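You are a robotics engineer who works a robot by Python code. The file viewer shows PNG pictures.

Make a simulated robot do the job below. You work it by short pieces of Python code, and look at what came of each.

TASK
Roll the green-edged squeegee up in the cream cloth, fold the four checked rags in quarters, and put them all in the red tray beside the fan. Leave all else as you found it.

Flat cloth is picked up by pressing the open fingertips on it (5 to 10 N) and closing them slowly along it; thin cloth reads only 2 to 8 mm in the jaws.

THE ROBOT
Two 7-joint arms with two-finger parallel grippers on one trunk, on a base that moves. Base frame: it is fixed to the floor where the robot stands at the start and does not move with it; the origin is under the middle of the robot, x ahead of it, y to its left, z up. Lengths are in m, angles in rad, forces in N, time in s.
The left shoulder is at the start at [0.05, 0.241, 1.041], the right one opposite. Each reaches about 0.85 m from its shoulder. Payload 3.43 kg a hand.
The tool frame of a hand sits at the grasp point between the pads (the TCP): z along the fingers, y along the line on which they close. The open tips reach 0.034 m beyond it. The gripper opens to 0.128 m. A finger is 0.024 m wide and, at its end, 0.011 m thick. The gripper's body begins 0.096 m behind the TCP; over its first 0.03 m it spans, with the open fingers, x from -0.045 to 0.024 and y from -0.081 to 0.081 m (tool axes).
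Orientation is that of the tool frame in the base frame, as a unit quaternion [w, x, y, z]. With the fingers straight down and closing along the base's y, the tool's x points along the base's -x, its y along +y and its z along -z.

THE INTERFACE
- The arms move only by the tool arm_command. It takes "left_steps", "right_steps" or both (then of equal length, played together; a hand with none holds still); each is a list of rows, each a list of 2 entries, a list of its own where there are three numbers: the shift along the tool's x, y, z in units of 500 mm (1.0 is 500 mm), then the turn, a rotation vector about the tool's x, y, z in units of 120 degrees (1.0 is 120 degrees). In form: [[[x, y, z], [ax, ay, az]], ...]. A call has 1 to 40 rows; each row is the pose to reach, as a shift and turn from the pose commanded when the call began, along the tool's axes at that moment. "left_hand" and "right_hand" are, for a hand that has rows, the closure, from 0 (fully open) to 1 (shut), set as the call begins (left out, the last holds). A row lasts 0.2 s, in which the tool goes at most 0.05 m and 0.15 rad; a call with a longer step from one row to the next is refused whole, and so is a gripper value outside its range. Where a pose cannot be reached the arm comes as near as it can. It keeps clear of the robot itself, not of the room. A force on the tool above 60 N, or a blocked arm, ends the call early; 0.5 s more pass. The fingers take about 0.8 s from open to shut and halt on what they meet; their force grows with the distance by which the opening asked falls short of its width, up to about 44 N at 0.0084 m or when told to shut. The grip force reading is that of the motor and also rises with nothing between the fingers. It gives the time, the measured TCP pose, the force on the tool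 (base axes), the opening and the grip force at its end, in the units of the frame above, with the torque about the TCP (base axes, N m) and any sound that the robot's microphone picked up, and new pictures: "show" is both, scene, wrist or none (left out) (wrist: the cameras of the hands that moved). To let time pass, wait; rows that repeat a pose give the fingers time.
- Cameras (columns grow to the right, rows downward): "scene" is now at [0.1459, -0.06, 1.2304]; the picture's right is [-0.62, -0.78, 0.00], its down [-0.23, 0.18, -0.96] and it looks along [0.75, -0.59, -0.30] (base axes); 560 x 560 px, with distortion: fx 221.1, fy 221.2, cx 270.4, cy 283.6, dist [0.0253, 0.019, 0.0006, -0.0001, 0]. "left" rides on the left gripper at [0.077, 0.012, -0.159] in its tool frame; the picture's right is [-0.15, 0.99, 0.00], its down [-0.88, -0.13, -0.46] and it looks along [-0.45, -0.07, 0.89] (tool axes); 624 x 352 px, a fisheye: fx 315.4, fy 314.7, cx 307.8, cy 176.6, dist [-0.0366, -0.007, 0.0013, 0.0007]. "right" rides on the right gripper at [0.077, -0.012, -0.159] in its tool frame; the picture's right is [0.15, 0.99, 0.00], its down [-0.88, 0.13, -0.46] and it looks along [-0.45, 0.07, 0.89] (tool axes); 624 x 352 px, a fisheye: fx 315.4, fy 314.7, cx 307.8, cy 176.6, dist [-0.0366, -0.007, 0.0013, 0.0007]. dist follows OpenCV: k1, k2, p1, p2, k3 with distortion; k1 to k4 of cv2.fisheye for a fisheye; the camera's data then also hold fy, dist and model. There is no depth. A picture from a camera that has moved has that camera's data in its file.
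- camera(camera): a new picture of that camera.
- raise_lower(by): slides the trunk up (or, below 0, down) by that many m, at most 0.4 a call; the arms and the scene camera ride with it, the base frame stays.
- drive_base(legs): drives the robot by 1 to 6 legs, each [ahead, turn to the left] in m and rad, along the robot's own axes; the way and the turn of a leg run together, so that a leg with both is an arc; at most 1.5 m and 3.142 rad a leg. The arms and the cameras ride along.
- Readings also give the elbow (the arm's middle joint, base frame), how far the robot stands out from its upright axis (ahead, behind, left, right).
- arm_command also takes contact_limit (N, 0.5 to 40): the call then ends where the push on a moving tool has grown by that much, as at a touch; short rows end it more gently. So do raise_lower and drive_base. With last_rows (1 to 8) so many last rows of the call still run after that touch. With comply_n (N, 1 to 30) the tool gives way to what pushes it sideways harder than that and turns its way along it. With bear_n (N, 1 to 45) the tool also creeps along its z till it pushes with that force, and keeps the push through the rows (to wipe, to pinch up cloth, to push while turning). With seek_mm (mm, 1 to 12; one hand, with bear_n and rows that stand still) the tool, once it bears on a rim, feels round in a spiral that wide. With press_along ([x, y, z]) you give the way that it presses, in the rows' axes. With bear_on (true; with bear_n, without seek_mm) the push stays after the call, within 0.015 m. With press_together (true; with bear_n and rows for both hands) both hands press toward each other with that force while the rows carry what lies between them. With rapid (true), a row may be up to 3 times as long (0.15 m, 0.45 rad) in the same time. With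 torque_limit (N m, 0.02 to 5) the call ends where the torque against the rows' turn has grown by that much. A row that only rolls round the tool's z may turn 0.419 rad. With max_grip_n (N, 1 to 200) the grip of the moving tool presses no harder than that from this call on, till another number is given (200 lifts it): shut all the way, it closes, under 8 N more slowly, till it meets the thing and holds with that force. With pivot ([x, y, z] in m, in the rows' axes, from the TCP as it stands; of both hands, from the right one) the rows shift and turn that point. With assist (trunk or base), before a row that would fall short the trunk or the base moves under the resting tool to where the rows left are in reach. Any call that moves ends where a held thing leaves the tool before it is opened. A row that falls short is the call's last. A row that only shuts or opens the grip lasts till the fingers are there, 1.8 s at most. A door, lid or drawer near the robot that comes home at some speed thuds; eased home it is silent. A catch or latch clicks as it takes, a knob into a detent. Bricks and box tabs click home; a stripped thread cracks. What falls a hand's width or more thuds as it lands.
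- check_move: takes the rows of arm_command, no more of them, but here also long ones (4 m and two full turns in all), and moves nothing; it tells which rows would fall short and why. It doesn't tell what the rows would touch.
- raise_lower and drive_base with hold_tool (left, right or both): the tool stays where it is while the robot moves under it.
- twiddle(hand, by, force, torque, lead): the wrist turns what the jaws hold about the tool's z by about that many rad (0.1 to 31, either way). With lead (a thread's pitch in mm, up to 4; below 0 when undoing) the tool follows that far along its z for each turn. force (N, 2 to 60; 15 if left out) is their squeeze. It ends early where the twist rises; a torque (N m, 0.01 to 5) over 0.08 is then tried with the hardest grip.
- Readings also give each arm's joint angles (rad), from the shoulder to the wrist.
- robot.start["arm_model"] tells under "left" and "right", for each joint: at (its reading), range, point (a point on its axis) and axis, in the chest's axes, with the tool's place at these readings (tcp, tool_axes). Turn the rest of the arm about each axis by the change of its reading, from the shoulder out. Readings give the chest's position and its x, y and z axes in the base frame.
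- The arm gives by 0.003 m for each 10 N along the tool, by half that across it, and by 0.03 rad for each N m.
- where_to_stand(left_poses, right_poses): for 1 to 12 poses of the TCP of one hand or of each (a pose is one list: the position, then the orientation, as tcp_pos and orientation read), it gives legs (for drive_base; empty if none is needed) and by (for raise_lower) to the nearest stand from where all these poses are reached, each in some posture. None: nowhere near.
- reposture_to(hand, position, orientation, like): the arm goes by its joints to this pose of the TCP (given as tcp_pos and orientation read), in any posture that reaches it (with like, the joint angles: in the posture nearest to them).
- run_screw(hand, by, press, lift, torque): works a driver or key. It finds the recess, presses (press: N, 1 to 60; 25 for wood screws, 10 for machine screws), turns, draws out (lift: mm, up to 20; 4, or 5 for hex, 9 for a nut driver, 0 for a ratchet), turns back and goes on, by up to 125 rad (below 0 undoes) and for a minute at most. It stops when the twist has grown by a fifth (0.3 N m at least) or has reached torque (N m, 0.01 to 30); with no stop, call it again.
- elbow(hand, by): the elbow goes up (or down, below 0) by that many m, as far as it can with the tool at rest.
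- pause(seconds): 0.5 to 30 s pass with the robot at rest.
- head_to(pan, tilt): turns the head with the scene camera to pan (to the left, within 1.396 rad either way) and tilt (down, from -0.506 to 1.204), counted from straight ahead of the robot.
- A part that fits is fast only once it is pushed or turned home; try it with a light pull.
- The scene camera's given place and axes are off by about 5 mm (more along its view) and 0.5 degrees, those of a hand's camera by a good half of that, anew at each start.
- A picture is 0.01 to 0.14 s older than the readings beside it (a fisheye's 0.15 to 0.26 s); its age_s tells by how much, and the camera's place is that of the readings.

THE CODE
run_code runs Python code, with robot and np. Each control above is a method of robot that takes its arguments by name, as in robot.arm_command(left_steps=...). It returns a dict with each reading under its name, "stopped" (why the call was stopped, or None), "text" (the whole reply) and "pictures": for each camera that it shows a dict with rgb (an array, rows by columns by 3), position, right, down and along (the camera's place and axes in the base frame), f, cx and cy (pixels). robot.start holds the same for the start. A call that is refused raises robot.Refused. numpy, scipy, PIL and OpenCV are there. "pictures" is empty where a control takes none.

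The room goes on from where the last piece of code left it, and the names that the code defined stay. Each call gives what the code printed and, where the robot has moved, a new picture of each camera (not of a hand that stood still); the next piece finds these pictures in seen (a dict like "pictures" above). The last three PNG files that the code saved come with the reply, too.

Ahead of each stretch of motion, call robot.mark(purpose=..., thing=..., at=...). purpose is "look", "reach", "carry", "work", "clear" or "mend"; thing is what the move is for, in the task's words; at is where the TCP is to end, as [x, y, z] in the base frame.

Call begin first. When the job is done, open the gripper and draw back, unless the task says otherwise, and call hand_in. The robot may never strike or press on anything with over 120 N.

Request:
begin()

```text
The code runs in /workdir/runs/start0.
time: 0.0
left_tcp_pos: [0.4779, 0.0132, 0.9856]
left_orientation: [0.0, -0.001, 1.0, 0.0]
left_wrist_force: [0.0, 0.0, 0.0]
left_moment: [0.0, 0.0, 0.0]
left_opening: 0.128
left_grip_force: 0.1
left_joint angles: [2.037, 0.155, -1.674, 1.253, 2.018, -1.688, 1.101]
left_elbow: [0.327, 0.27, 1.178]
right_tcp_pos: [0.358, -0.3607, 0.971]
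right_orientation: [0.0, 0.001, 1.0, -0.001]
right_wrist_force: [0.0, 0.0, 0.0]
right_moment: [0.0, 0.0, 0.0]
right_opening: 0.128
right_grip_force: 0.0
right_joint angles: [-0.206, 2.056, 0.494, 1.974, -1.035, 1.604, -2.557]
right_elbow: [0.098, -0.511, 1.187]
trunk travel left (down, up): [-0.212, 0.189]
robot x, y, heading: [0.0014, -0.004, 0.002]
stands out: [0.52, 0.28, 0.33, 0.58]
chest position: [-0.0001, -0.0, 1.0406]
chest axes: [[1.0, 0.0, 0.0], [0.0, 1.0, 0.0], [0.0, 0.0, 1.0]]
head pan, tilt: [-0.668, 0.3]
at 0 s; pictures: scene, right, left
```

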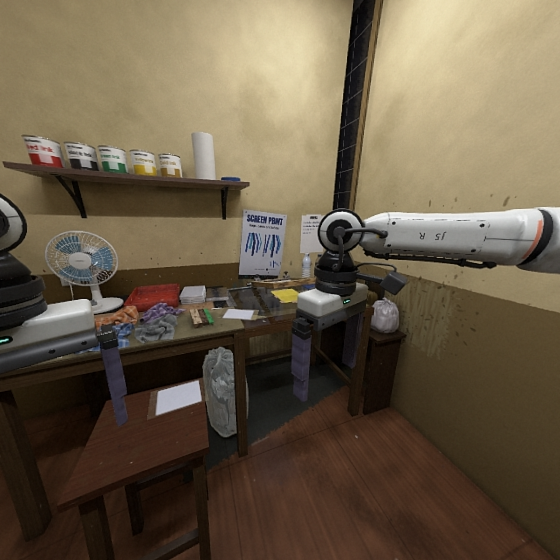

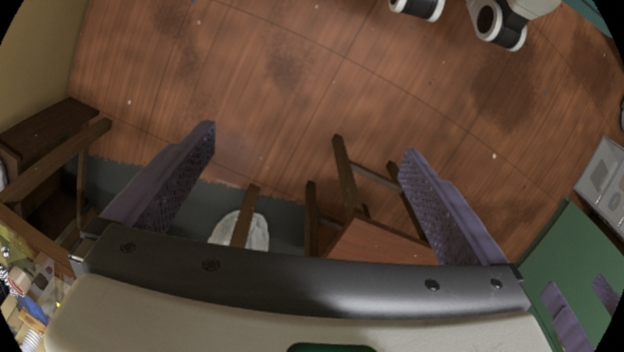

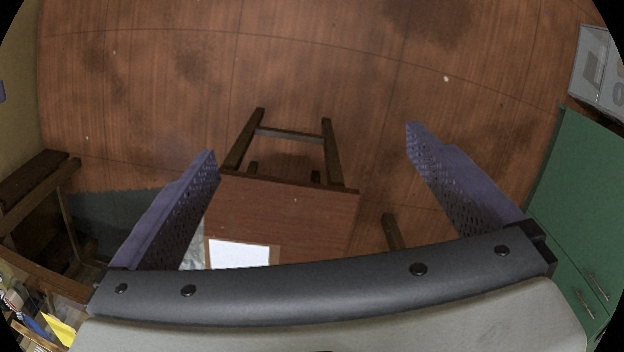

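```python
import cv2, json
from PIL import Image
s=robot.start
for k,v in s.items():
    if k not in('pictures','text'): print(k, v)
for k,p in s['pictures'].items():
    print(k,{a:b for a,b in p.items() if a!='rgb'}, p['rgb'].shape)
im=s['pictures']['scene']['rgb']
Image.fromarray(im[230:430,30:330]).resize((1500,1000),Image.LANCZOS).save('a.png')
print([a for a in dir(robot) if not a.startswith('_')])
```

```text
stopped None
time 0.0
left_tcp_pos [0.4779, 0.0132, 0.9856]
left_orientation [0.0, -0.001, 1.0, 0.0]
left_wrist_force [0.0, 0.0, 0.0]
left_moment [0.0, 0.0, 0.0]
left_opening 0.128
left_grip_force 0.1
left_joint angles [2.037, 0.155, -1.674, 1.253, 2.018, -1.688, 1.101]
left_elbow [0.327, 0.27, 1.178]
right_tcp_pos [0.358, -0.3607, 0.971]
right_orientation [0.0, 0.001, 1.0, -0.001]
right_wrist_force [0.0, 0.0, 0.0]
right_moment [0.0, 0.0, 0.0]
right_opening 0.128
right_grip_force 0.0
right_joint angles [-0.206, 2.056, 0.494, 1.974, -1.035, 1.604, -2.557]
right_elbow [0.098, -0.511, 1.187]
trunk travel left (down, up) [-0.212, 0.189]
robot x, y, heading [0.0014, -0.004, 0.002]
stands out [0.52, 0.28, 0.33, 0.58]
chest position [-0.0001, -0.0, 1.0406]
chest axes [[1.0, 0.0, 0.0], [0.0, 1.0, 0.0], [0.0, 0.0, 1.0]]
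head pan, tilt [-0.668, 0.3]
arm_model {'left': {'at': [2.03697, 0.15621, -1.6736, 1.25384, 2.01743, -1.68843, 1.1013], 'range': [[-1.15192, 2.96706], [-0.40143, 2.56563], [-2.56563, 2.56563], [0.03491, 2.51327], [-2.86234, 2.86234], [-2.00713, 2.00713], [-3.00197, 3.00197]], 'point': [[0.05, 0.1767, 0.0], [0.05, 0.2411, 0.0], [0.1321, 0.2556, 0.0413], [0.3272, 0.2697, 0.1372], [0.3861, 0.1938, 0.157], [0.4779, 0.0133, 0.181], [0.4779, 0.0133, 0.126]], 'axis': [[0.0, -1.0, 0.0], [-0.4495, 0.0, 0.8933], [-0.8824, -0.1556, -0.444], [0.4329, 0.1014, -0.8957], [-0.4503, 0.8851, -0.1174], [-0.8913, -0.4534, 0.0001], [0.0, 0.0001, 1.0]], 'slides': [False, False, False, False, False, False, False], 'tcp': [0.4779, 0.0132, -0.055], 'tool_axes': [[-1.0, -0.001, 0.0], [-0.001, 1.0, -0.0001], [0.0, -0.0001, -1.0]]}, 'right': {'at': [-0.2056, 2.05565, 0.49445, 1.97362, -1.03585, 1.60483, -2.55743], 'range': [[-1.15192, 2.96706], [-0.40143, 2.56563], [-2.56563, 2.56563], [0.03491, 2.51327], [-2.86234, 2.86234], [-2.00713, 2.00713], [-3.00197, 3.00197]], 'point': [[0.05, -0.1768, 0.0], [0.05, -0.2412, 0.0], [0.0589, -0.3234, 0.0424], [0.0985, -0.511, 0.1461], [0.1877, -0.4727, 0.1595], [0.3579, -0.3604, 0.1664], [0.3579, -0.3605, 0.1114]], 'axis': [[0.0, -1.0, 0.0], [-0.9789, 0.0, 0.2042], [0.0952, -0.8847, 0.4563], [-0.3055, 0.4103, 0.8593], [0.8342, 0.5503, 0.0338], [-0.5506, 0.8347, -0.0011], [0.0004, -0.001, -1.0]], 'slides': [False, False, False, False, False, False, False], 'tcp': [0.358, -0.3607, -0.0696], 'tool_axes': [[-1.0, 0.0011, -0.0004], [0.0011, 1.0, -0.001], [0.0004, -0.001, -1.0]]}}
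scene {'position': array([ 0.1459, -0.06  ,  1.2304]), 'right': array([-0.6199, -0.7846,  0.    ]), 'down': array([-0.2325,  0.1837, -0.9551]), 'along': array([ 0.7494, -0.5921, -0.2963]), 'f': 221.1, 'cx': 270.4, 'cy': 283.6, 'fy': 221.2, 'dist': array([ 0.0253,  0.019 ,  0.0006, -0.0001,  0.    ]), 'model': 'radial', 'age_s': 0.042} (560, 560, 3)
right {'position': array([ 0.2813, -0.3725,  1.1302]), 'right': array([-0.1452,  0.9894, -0.0022]), 'down': array([0.8808, 0.1303, 0.4553]), 'along': array([ 0.4508,  0.0641, -0.8903]), 'f': 315.4, 'cx': 307.8, 'cy': 176.6, 'fy': 314.7, 'dist': array([-0.0366, -0.007 ,  0.0013,  0.0007]), 'model': 'fisheye', 'age_s': 0.171} (352, 624, 3)
left {'position': array([0.4009, 0.0239, 1.1437]), 'right': array([ 0.1454,  0.9894, -0.0017]), 'down': array([ 0.881 , -0.1287,  0.4554]), 'along': array([ 0.4504, -0.0677, -0.8903]), 'f': 315.4, 'cx': 307.8, 'cy': 176.6, 'fy': 314.7, 'dist': array([-0.0366, -0.007 ,  0.0013,  0.0007]), 'model': 'fisheye', 'age_s': 0.198} (352, 624, 3)
['Refused', 'start']
at 0 s; pictures: a.png
```

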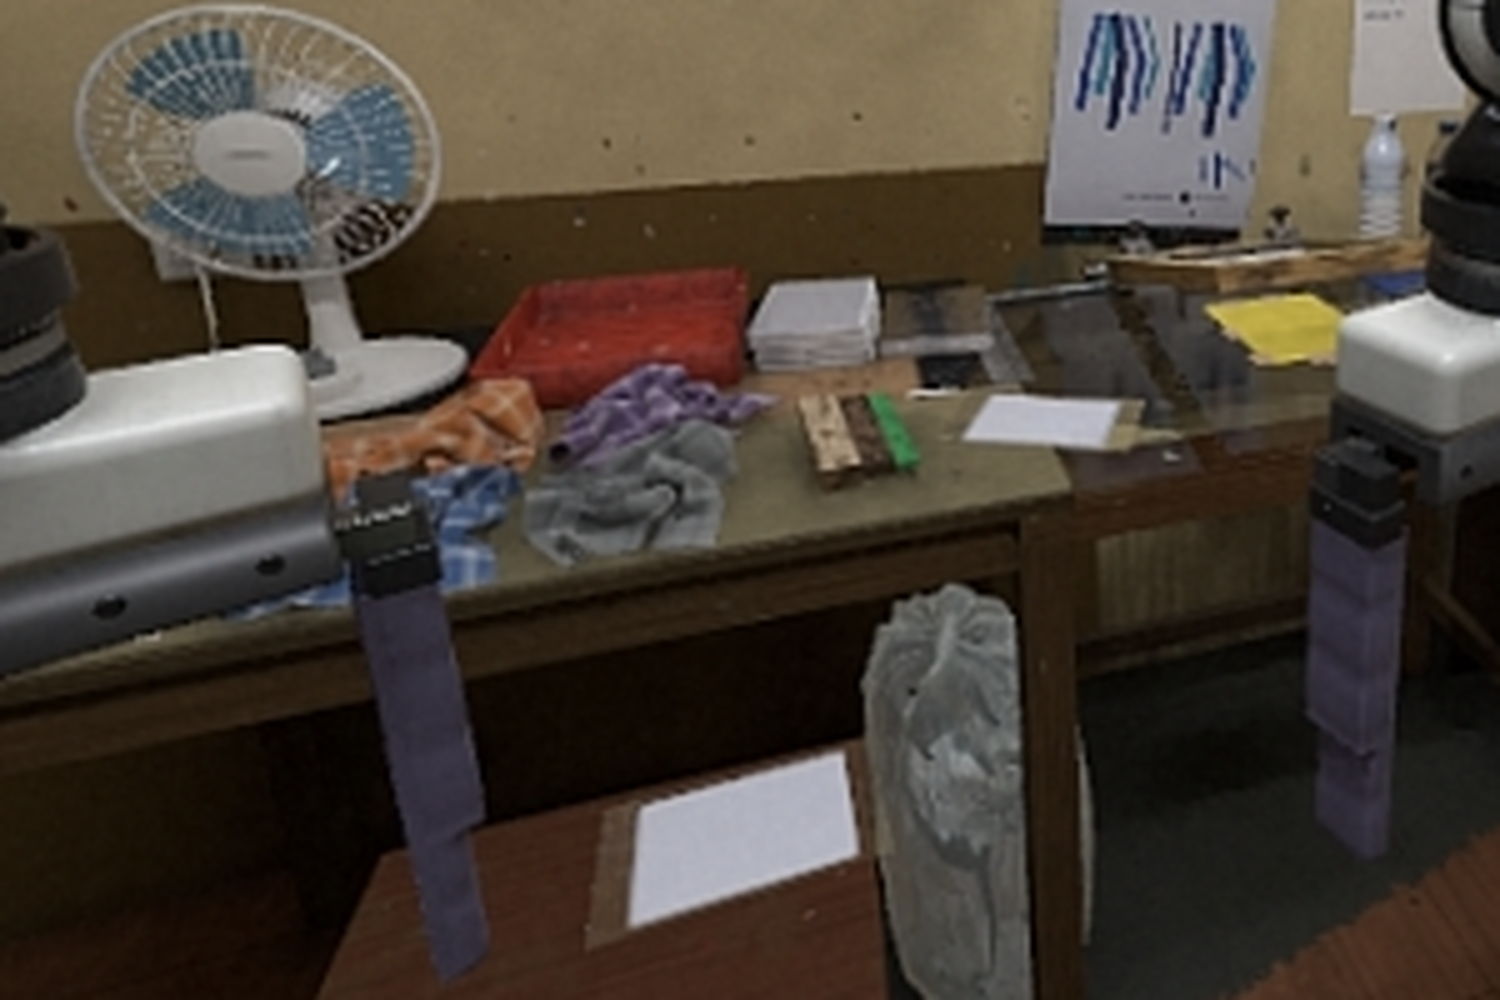

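```python
from scipy.spatial.transform import Rotation as Rot, Slerp
import time
def q2R(q): return Rot.from_quat([q[1],q[2],q[3],q[0]])
def R2q(R):
    q=R.as_quat(); return [float(q[3]),float(q[0]),float(q[1]),float(q[2])]
def ray(p,u,v):
    pts=np.array([[[u,v]]],float)
    K=np.array([[p['f'],0,p['cx']],[0,p['fy'],p['cy']],[0,0,1.]])
    d=np.array(p['dist'],float)
    if p['model']=='fisheye': xy=cv2.fisheye.undistortPoints(pts,K,d)[0,0]
    else: xy=cv2.undistortPointsIter(pts,K,d,None,None,(3,100,1e-9))[0,0]
    r=xy[0]*np.array(p['right'])+xy[1]*np.array(p['down'])+np.array(p['along'])
    return r/np.linalg.norm(r)
def onz(p,u,v,z):
    r=ray(p,u,v); o=np.array(p['position']); return o+r*(z-o[2])/r[2]
def proj(p,P):
    P=np.atleast_2d(np.array(P,float))-np.array(p['position'])
    C=np.stack([P@np.array(p['right']),P@np.array(p['down']),P@np.array(p['along'])],1)
    d=np.array(p['dist'],float)
    if p['model']=='fisheye':
        r=np.hypot(C[:,0],C[:,1])+1e-12; th=np.arctan2(r,C[:,2])
        td=th*(1+d[0]*th**2+d[1]*th**4+d[2]*th**6+d[3]*th**8)
        x=C[:,0]/r*td; y=C[:,1]/r*td
    else:
        zz=np.where(C[:,2]>1e-3,C[:,2],1e-3)
        a=C[:,0]/zz; b=C[:,1]/zz; r2=a*a+b*b
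        k=1+d[0]*r2+d[1]*r2**2+d[4]*r2**3
        x=a*k+2*d[2]*a*b+d[3]*(r2+2*a*a); y=b*k+d[2]*(r2+2*b*b)+2*d[3]*a*b
    return np.stack([p['f']*x+p['cx'],p['fy']*y+p['cy']],1)
def tri(*obs):
    A=np.zeros((3,3)); b=np.zeros(3); L=[]
    for p,u,v in obs:
        r=ray(p,u,v); M=np.eye(3)-np.outer(r,r); A+=M; b+=M@np.array(p['position']); L.append((M,np.array(p['position'])))
    X=np.linalg.solve(A,b)
    return X,[round(float(np.linalg.norm(M@(X-o))),4) for M,o in L]
def zoom(p,x0,y0,x1,y1,name='a.png',s=None,step=None):
    im=p['rgb'][y0:y1,x0:x1]
    if s is None: s=max(1,int(min(1400/(x1-x0),1100/(y1-y0))))
    im=cv2.resize(im,None,fx=s,fy=s,interpolation=cv2.INTER_CUBIC).copy()
    if step is None: step=20 if (x1-x0)<330 else 50
    for x in range((x0//step+1)*step,x1,step):
        X=int((x-x0+.5)*s); cv2.line(im,(X,0),(X,8),(255,255,0),1); cv2.putText(im,str(x),(X-12,22),0,0.4,(255,255,0),1)
    for y in range((y0//step+1)*step,y1,step):
        Y=int((y-y0+.5)*s); cv2.line(im,(0,Y),(8,Y),(255,255,0),1); cv2.putText(im,str(y),(10,Y+4),0,0.4,(255,255,0),1)
    Image.fromarray(im).save(name)
np.set_printoptions(precision=4,suppress=True,linewidth=150)
P0=robot.start['pictures']
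robot.mark(purpose='look',thing='the bench with the cloths',at=[0.4779,0.0132,0.9856])
r=robot.head_to(pan=0.3,tilt=0.45)
print(r['text'])
P1=r['pictures']['scene']
zoom(P1,0,0,560,560,s=2)
```

```text
time: 1.6
left_tcp_pos: [0.4779, 0.0133, 0.9856]
left_orientation: [0.0, -0.001, 1.0, 0.0]
left_wrist_force: [0.0, 0.0, 0.0]
left_moment: [0.0, 0.0, 0.0]
left_opening: 0.128
left_grip_force: 0.1
left_joint angles: [2.037, 0.157, -1.674, 1.253, 2.018, -1.688, 1.101]
left_elbow: [0.327, 0.27, 1.178]
right_tcp_pos: [0.358, -0.3607, 0.971]
right_orientation: [0.0, 0.001, 1.0, -0.001]
right_wrist_force: [0.0, 0.0, 0.1]
right_moment: [0.0, 0.0, 0.0]
right_opening: 0.128
right_grip_force: 0.0
right_joint angles: [-0.206, 2.056, 0.494, 1.974, -1.037, 1.604, -2.557]
right_elbow: [0.098, -0.511, 1.187]
trunk travel left (down, up): [-0.212, 0.189]
robot x, y, heading: [0.0014, -0.004, 0.002]
stands out: [0.52, 0.28, 0.33, 0.58]
chest position: [-0.0001, -0.0, 1.0406]
chest axes: [[1.0, 0.0, 0.0], [0.0, 1.0, 0.0], [0.0, 0.0, 1.0]]
head pan, tilt: [0.302, 0.45]
at 2 s; pictures: scene, a.png
```

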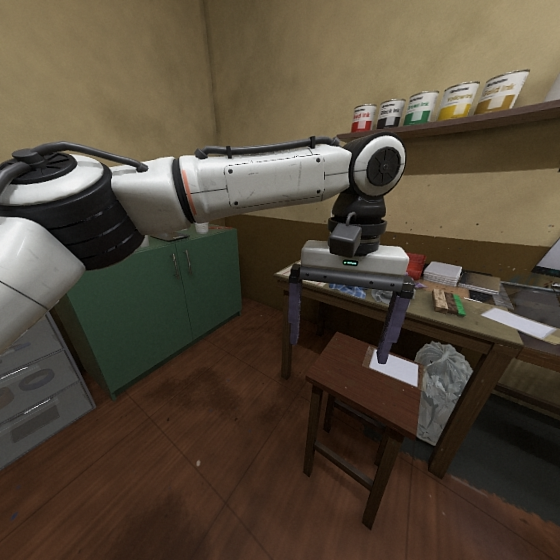

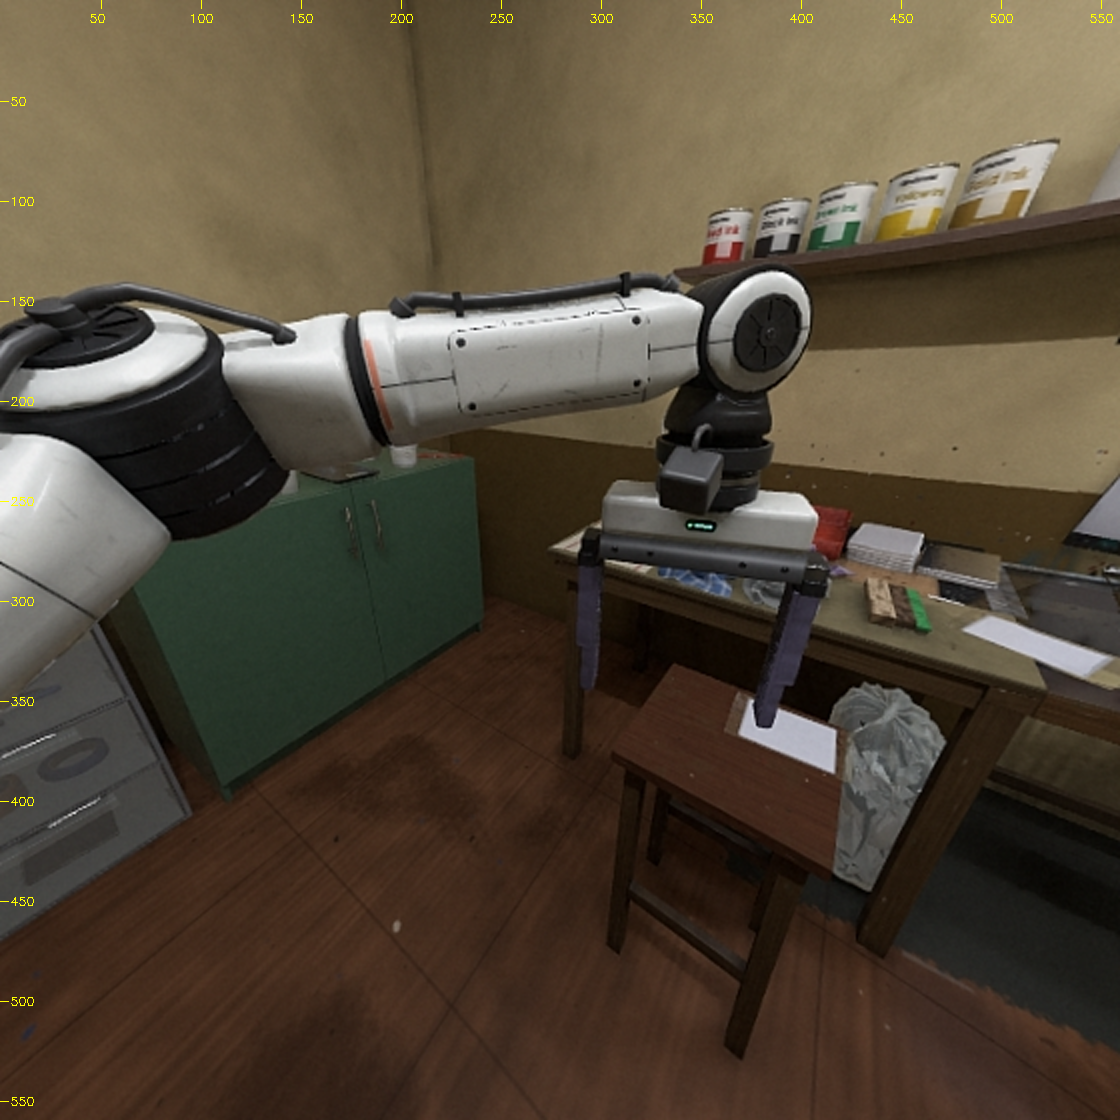

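```python
for n,(u,v) in dict(stoolFL=(307,476),stoolFR=(368,529),stoolBL=(327,432),tabL=(286,379),tabR=(440,478),cab1=(114,400),cab2=(241,316),draw=(95,408),wallcorner=(247,299)).items():
    print(n,onz(P1,u,v,0))
print('---')
for n,(u,v) in dict(tabR=(243,456),tabL=(36,538),tab2R=(353,416)).items():
    print(n,onz(P0['scene'],u,v,0))
# triangulate
PL=P0['left']
print('stool FL top',tri((P1,306,378),(P0['scene'],57,506),(PL,360,192)))
print('stool FR top',tri((P1,416,436),(P0['scene'],208,450),(PL,218,171)))
for z in (0.74,0.76,0.78,0.8,0.82,0.85):
    print(z,'tab corner R',onz(P1,521,345,z),onz(P0['scene'],244,330,z),'L',onz(P1,274,274,z))
zoom(P1,260,230,560,540,s=4)
zoom(P0['scene'],0,250,400,560,'b.png',s=3)
zoom(PL,0,0,624,352,'c.png',s=2)
```

```text
stoolFL [0.7268 0.033  0.    ]
stoolFR [ 0.647  -0.2054  0.    ]
stoolBL [ 0.9416 -0.0402  0.    ]
tabL [1.2004 0.243  0.    ]
tabR [ 0.9122 -0.5185  0.    ]
cab1 [0.7625 1.1929 0.    ]
cab2 [1.7887 0.8331 0.    ]
draw [0.6973 1.2501 0.    ]
wallcorner [2.1117 0.9058 0.    ]
---
tabR [ 0.9239 -0.4892  0.    ]
tabL [1.2051 0.2656 0.    ]
tab2R [ 0.6979 -1.1674  0.    ]
stool FL top (array([0.7218, 0.0796, 0.5999]), [0.0094, 0.0061, 0.0036])
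stool FR top (array([ 0.6616, -0.2292,  0.5441]), [0.0181, 0.0034, 0.0147])
0.74 tab corner R [ 0.9194 -0.5314  0.74  ] [ 0.9114 -0.5147  0.74  ] L [1.2205 0.3375 0.74  ]
0.76 tab corner R [ 0.8875 -0.5079  0.76  ] [ 0.8802 -0.4962  0.76  ] L [1.176  0.3245 0.76  ]
0.78 tab corner R [ 0.8557 -0.4844  0.78  ] [ 0.8489 -0.4776  0.78  ] L [1.1315 0.3115 0.78  ]
0.8 tab corner R [ 0.8238 -0.4609  0.8   ] [ 0.8177 -0.4591  0.8   ] L [1.087  0.2985 0.8   ]
0.82 tab corner R [ 0.7919 -0.4373  0.82  ] [ 0.7865 -0.4405  0.82  ] L [1.0424 0.2856 0.82  ]
0.85 tab corner R [ 0.7441 -0.4021  0.85  ] [ 0.7397 -0.4127  0.85  ] L [0.9757 0.2661 0.85  ]
at 2 s; pictures: a.png, b.png, c.png
```

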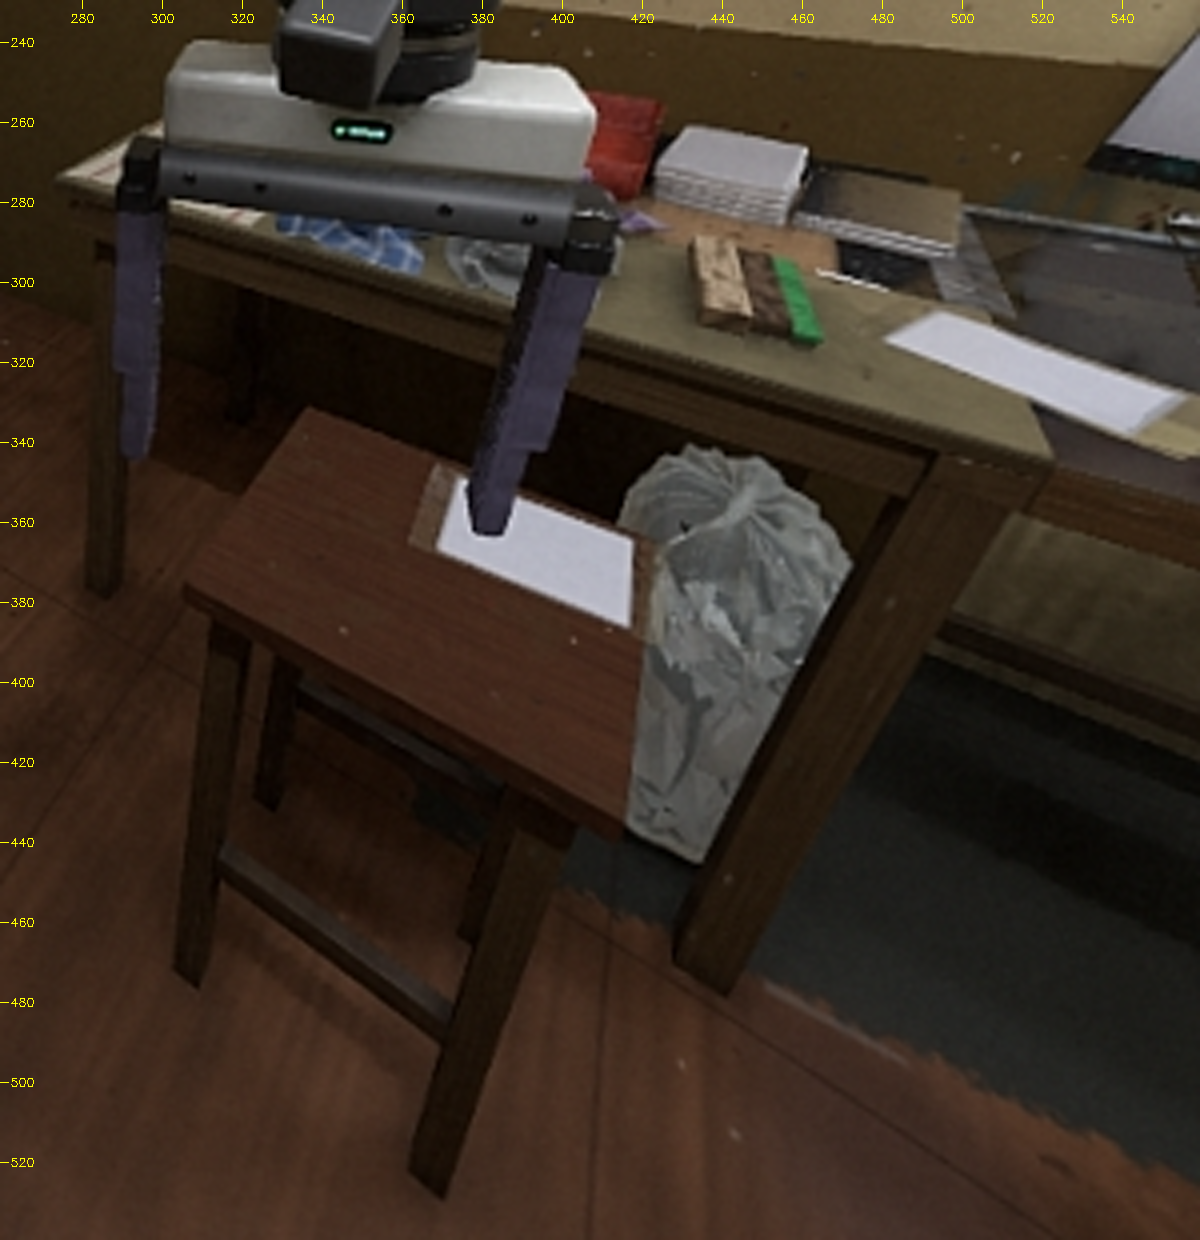

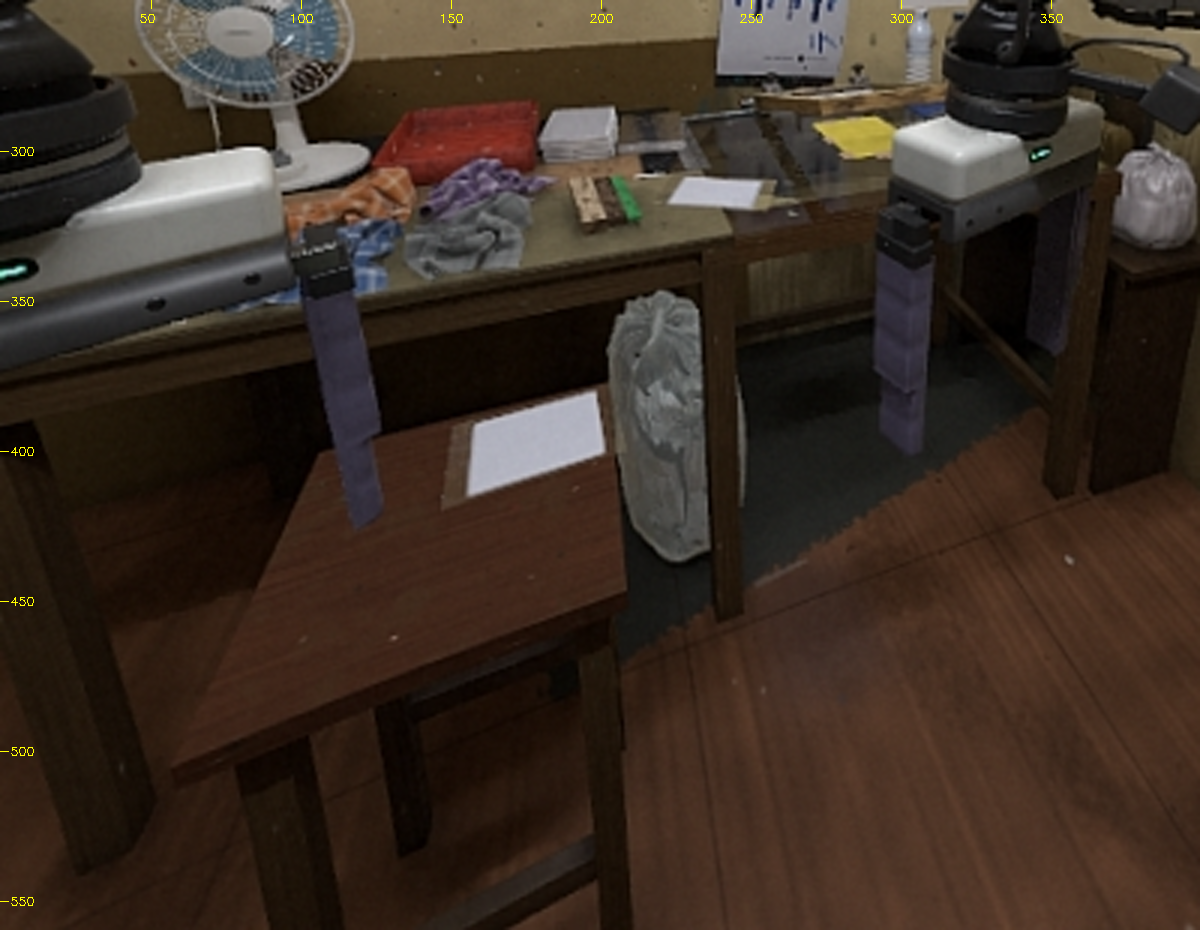

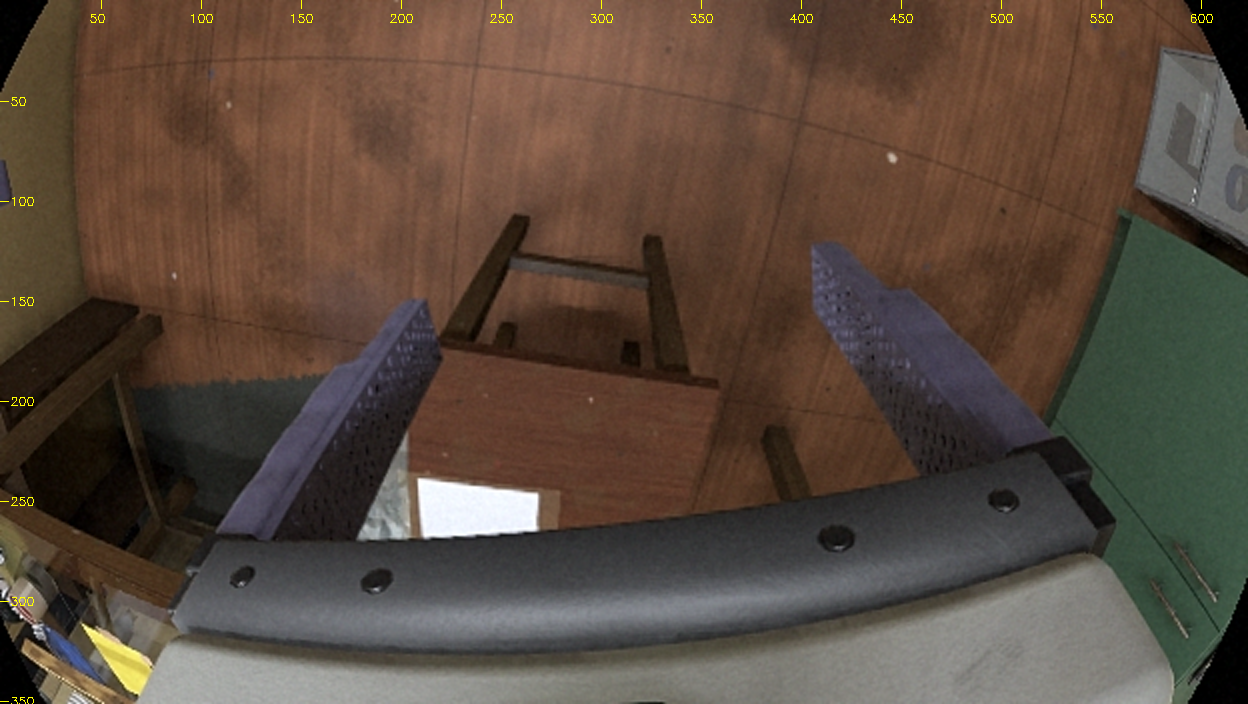

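```python
def ortho(p,z,O,ang,ar,br,ppm=1000,grid=0.05,name=None,marks=None):
    # a: depth axis (up in picture), b: lateral axis (left in picture)
    n=np.array([np.cos(ang),np.sin(ang),0]); t=np.array([-np.sin(ang),np.cos(ang),0])
    H=int(round((ar[1]-ar[0])*ppm)); W=int(round((br[1]-br[0])*ppm))
    A=ar[1]-(np.arange(H)+.5)/ppm; B=br[1]-(np.arange(W)+.5)/ppm
    AA,BB=np.meshgrid(A,B,indexing='ij')
    P=np.array([O[0],O[1],z])+AA[...,None]*n+BB[...,None]*t
    uv=proj(p,P.reshape(-1,3)).reshape(H,W,2).astype(np.float32)
    im=cv2.remap(p['rgb'],uv[...,0],uv[...,1],cv2.INTER_CUBIC)
    raw=im.copy()
    if grid:
        for a in np.arange(np.ceil(ar[0]/grid-1e-6),np.floor(ar[1]/grid+1e-6)+1)*grid:
            Y=int((ar[1]-a)*ppm); cv2.putText(im,'%.2f'%a,(2,Y+4),0,0.4,(255,255,0),1)
            for b in np.arange(np.ceil(br[0]/grid-1e-6),np.floor(br[1]/grid+1e-6)+1)*grid:
                X=int((br[1]-b)*ppm); cv2.drawMarker(im,(X,Y),(255,255,0),cv2.MARKER_CROSS,5,1)
        for b in np.arange(np.ceil(br[0]/grid-1e-6),np.floor(br[1]/grid+1e-6)+1)*grid:
            X=int((br[1]-b)*ppm); cv2.putText(im,'%.2f'%b,(X-14,12),0,0.4,(255,255,0),1)
    if marks is not None:
        for m in marks: cv2.circle(im,(int((br[1]-m[1])*ppm),int((ar[1]-m[0])*ppm)),4,(255,0,255),1)
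    if name: Image.fromarray(im).save(name)
    return raw
ortho(P0['scene'],0.745,(0,0),-0.35,(0.9,1.9),(-0.4,0.9),1000,0.1,'a.png')
ortho(P1,0.745,(0,0),-0.35,(0.9,1.9),(-0.4,0.9),1000,0.1,'b.png')
ortho(P1,0.0,(0,0),-0.35,(0.0,2.0),(-0.8,1.6),500,0.2,'c.png')
PR=P0['right']
for u,v in [(392,10),(440,18),(483,40),(520,48)]: print(onz(PR,u,v,0.0),onz(PR,u,v,0.07))
print('stool',tri((P1,306,377),(PL,360,191)),tri((P1,415,435),(PL,220,171)),tri((P0['scene'],57,506),(PL,360,191)))
```

```text
[ 0.1522 -0.0924  0.    ] [ 0.1602 -0.1097  0.07  ]
[0.1305 0.0957 0.    ] [0.1398 0.0667 0.07  ]
[0.1571 0.3004 0.    ] [0.1648 0.2587 0.07  ]
[0.1245 0.499  0.    ] [0.1342 0.4451 0.07  ]
stool (array([0.7331, 0.0793, 0.5821]), [0.004, 0.004]) (array([ 0.669 , -0.2319,  0.5339]), [0.0176, 0.0176]) (array([0.7141, 0.0806, 0.6148]), [0.0009, 0.0009])
at 2 s; pictures: a.png, b.png, c.png
```

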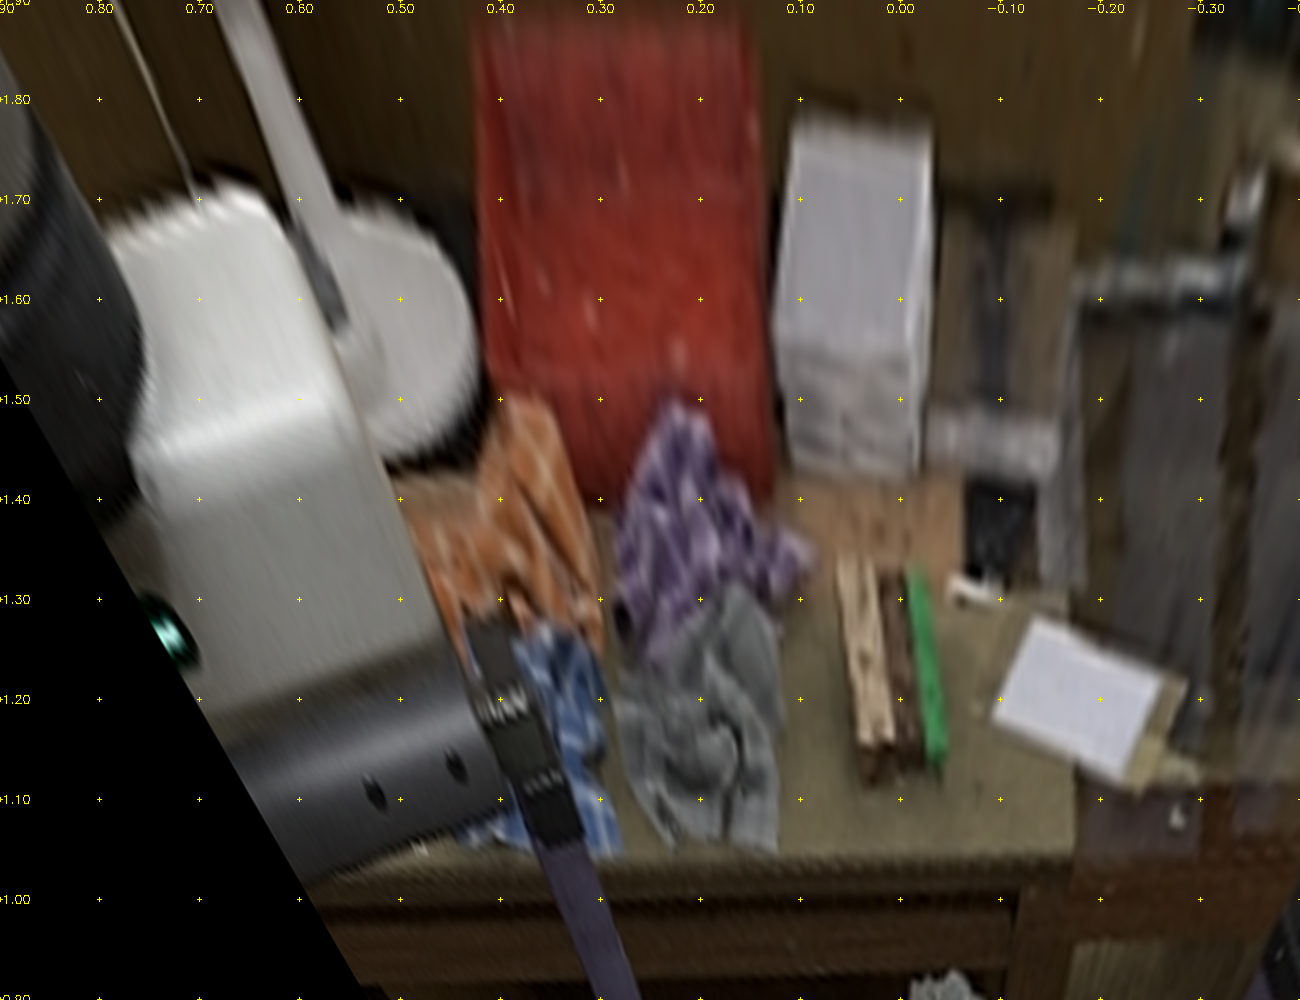

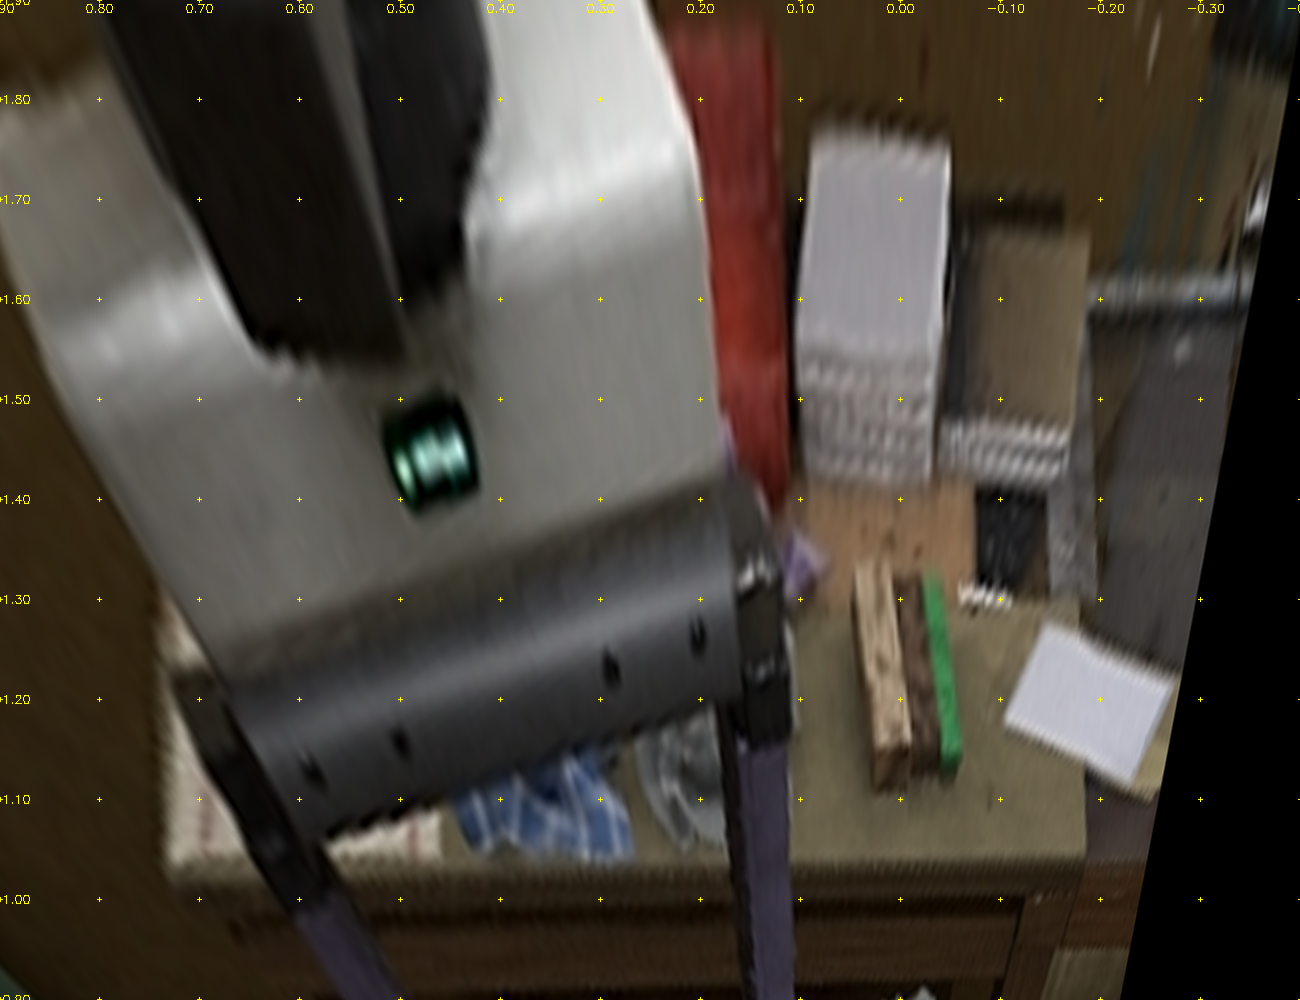

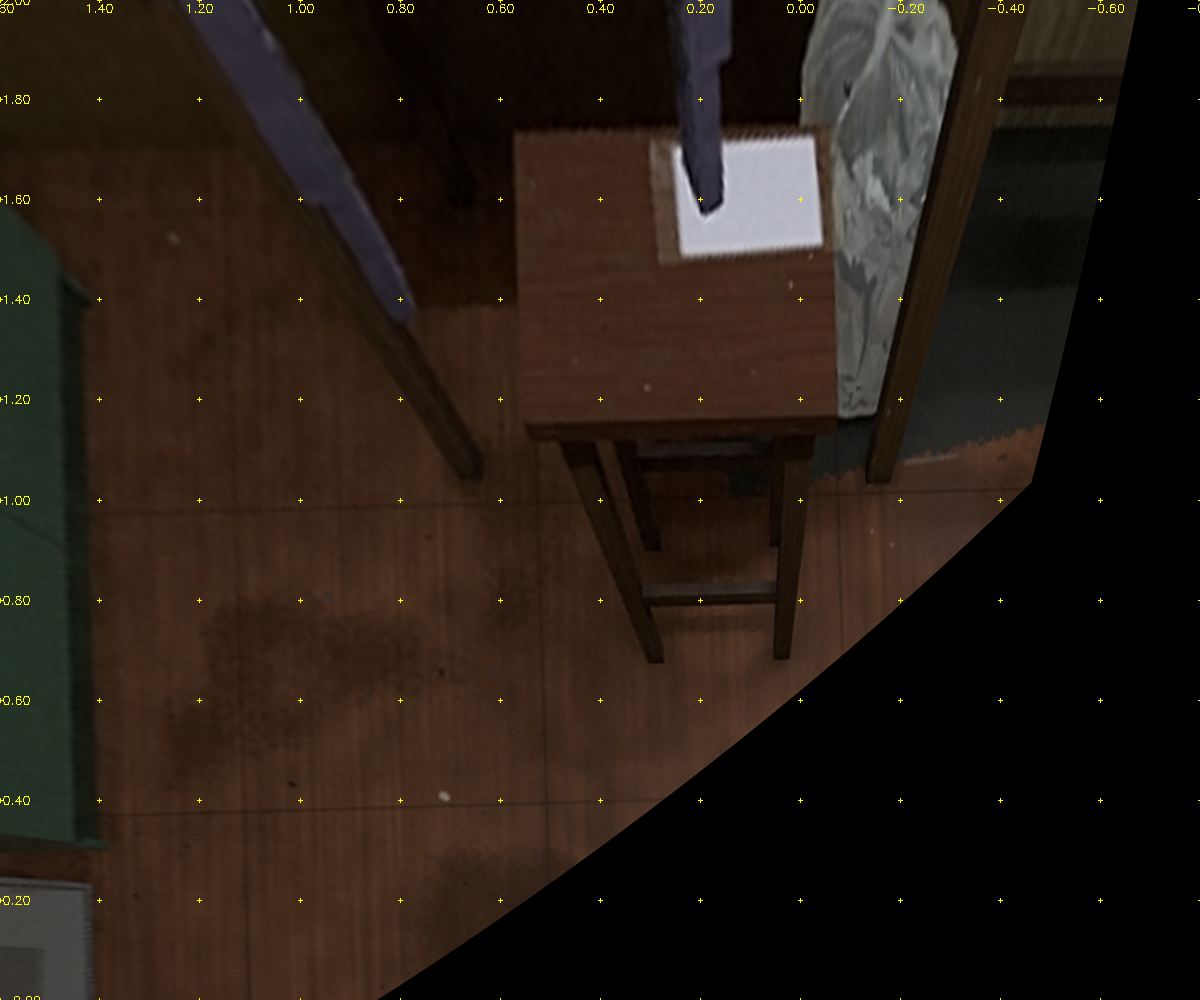

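```python
ANG=-0.35
def T2B(a,b,z): return np.array([a*np.cos(ANG)-b*np.sin(ANG),a*np.sin(ANG)+b*np.cos(ANG),z])
def B2T(P): return np.array([P[0]*np.cos(ANG)+P[1]*np.sin(ANG),-P[0]*np.sin(ANG)+P[1]*np.cos(ANG),P[2] if len(P)>2 else 0])
RD=Rot.from_quat([0,1,0,0])
def ori(yaw=0,tilt=0,tdir=0):
    # yaw about the vertical (table frame), then fingers leaned by tilt toward heading tdir (table frame)
    h=ANG+tdir
    ax=np.array([np.sin(h),-np.cos(h),0])
    return Rot.from_rotvec(ax*tilt)*Rot.from_euler('z',ANG+yaw)*RD
print(ori(0,0.5).apply([0,0,1]))
def pose(a,b,z,**k): return list(map(float,T2B(a,b,z)))+R2q(ori(**k))
def wts(**k):
    r=robot.where_to_stand(**k); print(r['text'])
    x,y,h=0.0014,-0.004,0.002
    for d,t in (r.get('legs') or []):
        if abs(t)<1e-6: x+=d*np.cos(h); y+=d*np.sin(h)
        else: x+=d/t*(np.sin(h+t)-np.sin(h)); y-=d/t*(np.cos(h+t)-np.cos(h))
        h+=t
    print('  -> table frame',B2T([x,y,0]),h-ANG)
wts(right_poses=[pose(1.53,0.26,0.82)])
wts(right_poses=[pose(1.53,0.26,0.82,tilt=0.6)])
wts(left_poses=[pose(1.53,0.26,0.82,tilt=0.6)])
wts(right_poses=[pose(1.21,0.0,0.78)])
wts(right_poses=[pose(1.33,0.47,0.78),pose(1.06,0.47,0.78)],left_poses=[pose(1.33,0.72,0.78),pose(1.06,0.72,0.78)])
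zoom(PR,350,0,624,120,'a.png')
```

```text
[ 0.4504 -0.1644 -0.8776]
legs: None
by: None
  -> table frame [ 0.0027 -0.0033  0.    ] 0.352
legs: [[0.0, 0.394], [0.975, 0.0], [0.0, -0.133]]
by: 0.0
  -> table frame [0.7187 0.6585 0.    ] 0.613
legs: None
by: None
  -> table frame [ 0.0027 -0.0033  0.    ] 0.352
legs: [[0.0, -0.719], [0.7973, 0.0], [0.0, 1.243]]
by: 0.0
  -> table frame [ 0.7469 -0.2894  0.    ] 0.8760000000000001
legs: None
by: None
  -> table frame [ 0.0027 -0.0033  0.    ] 0.352
at 2 s; pictures: scene, a.png
```

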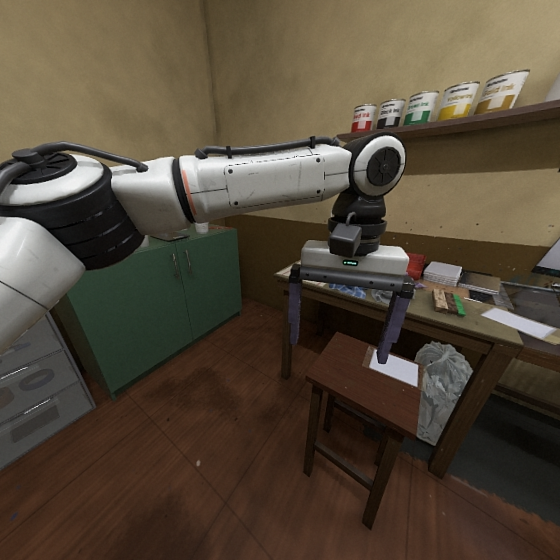

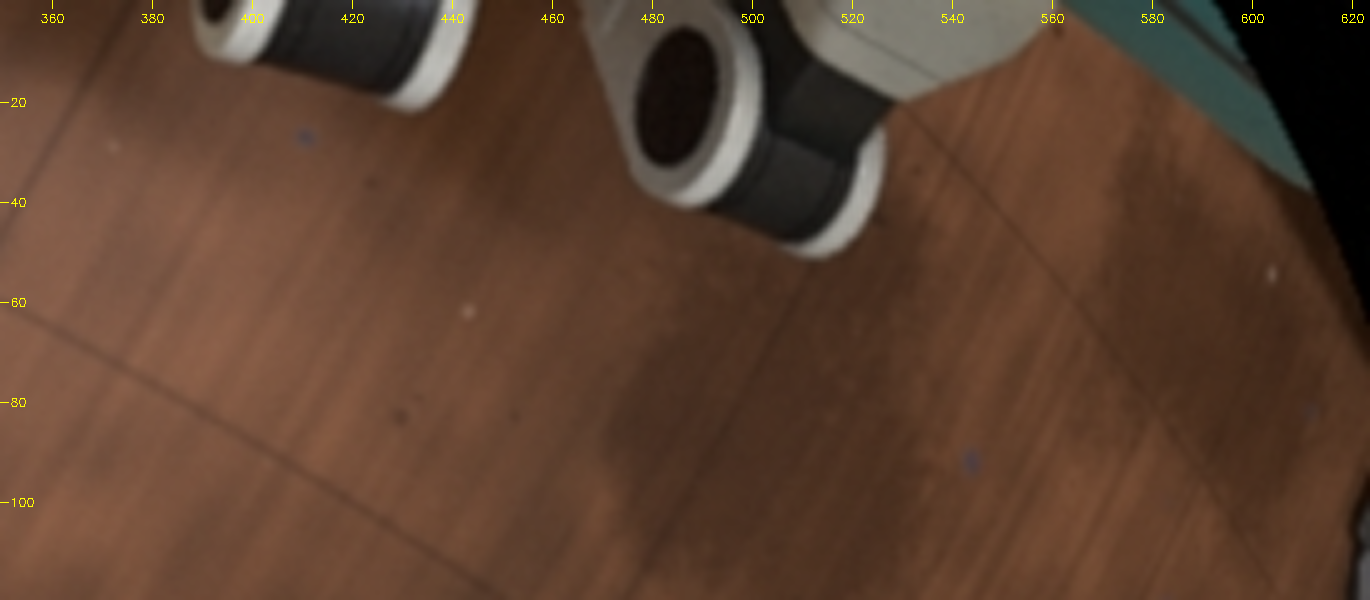

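```python
robot.mark(purpose='look',thing='the stool and the floor before the bench',at=[0.4779,0.0132,0.9856])
r=robot.head_to(pan=-0.2,tilt=1.2)
P2=r['pictures']['scene']
print({a:b for a,b in P2.items() if a!='rgb'})
zoom(P2,0,0,560,560,s=2)
```

```text
{'position': array([ 0.126 , -0.0115,  1.1562]), 'right': array([-0.2009, -0.9796,  0.    ]), 'down': array([-0.913 ,  0.1873, -0.3625]), 'along': array([ 0.3551, -0.0728, -0.932 ]), 'f': 221.1, 'cx': 270.4, 'cy': 283.6, 'fy': 221.2, 'dist': array([ 0.0253,  0.019 ,  0.0006, -0.0001,  0.    ]), 'model': 'radial', 'age_s': 0.022}
at 3 s; pictures: scene, a.png
```

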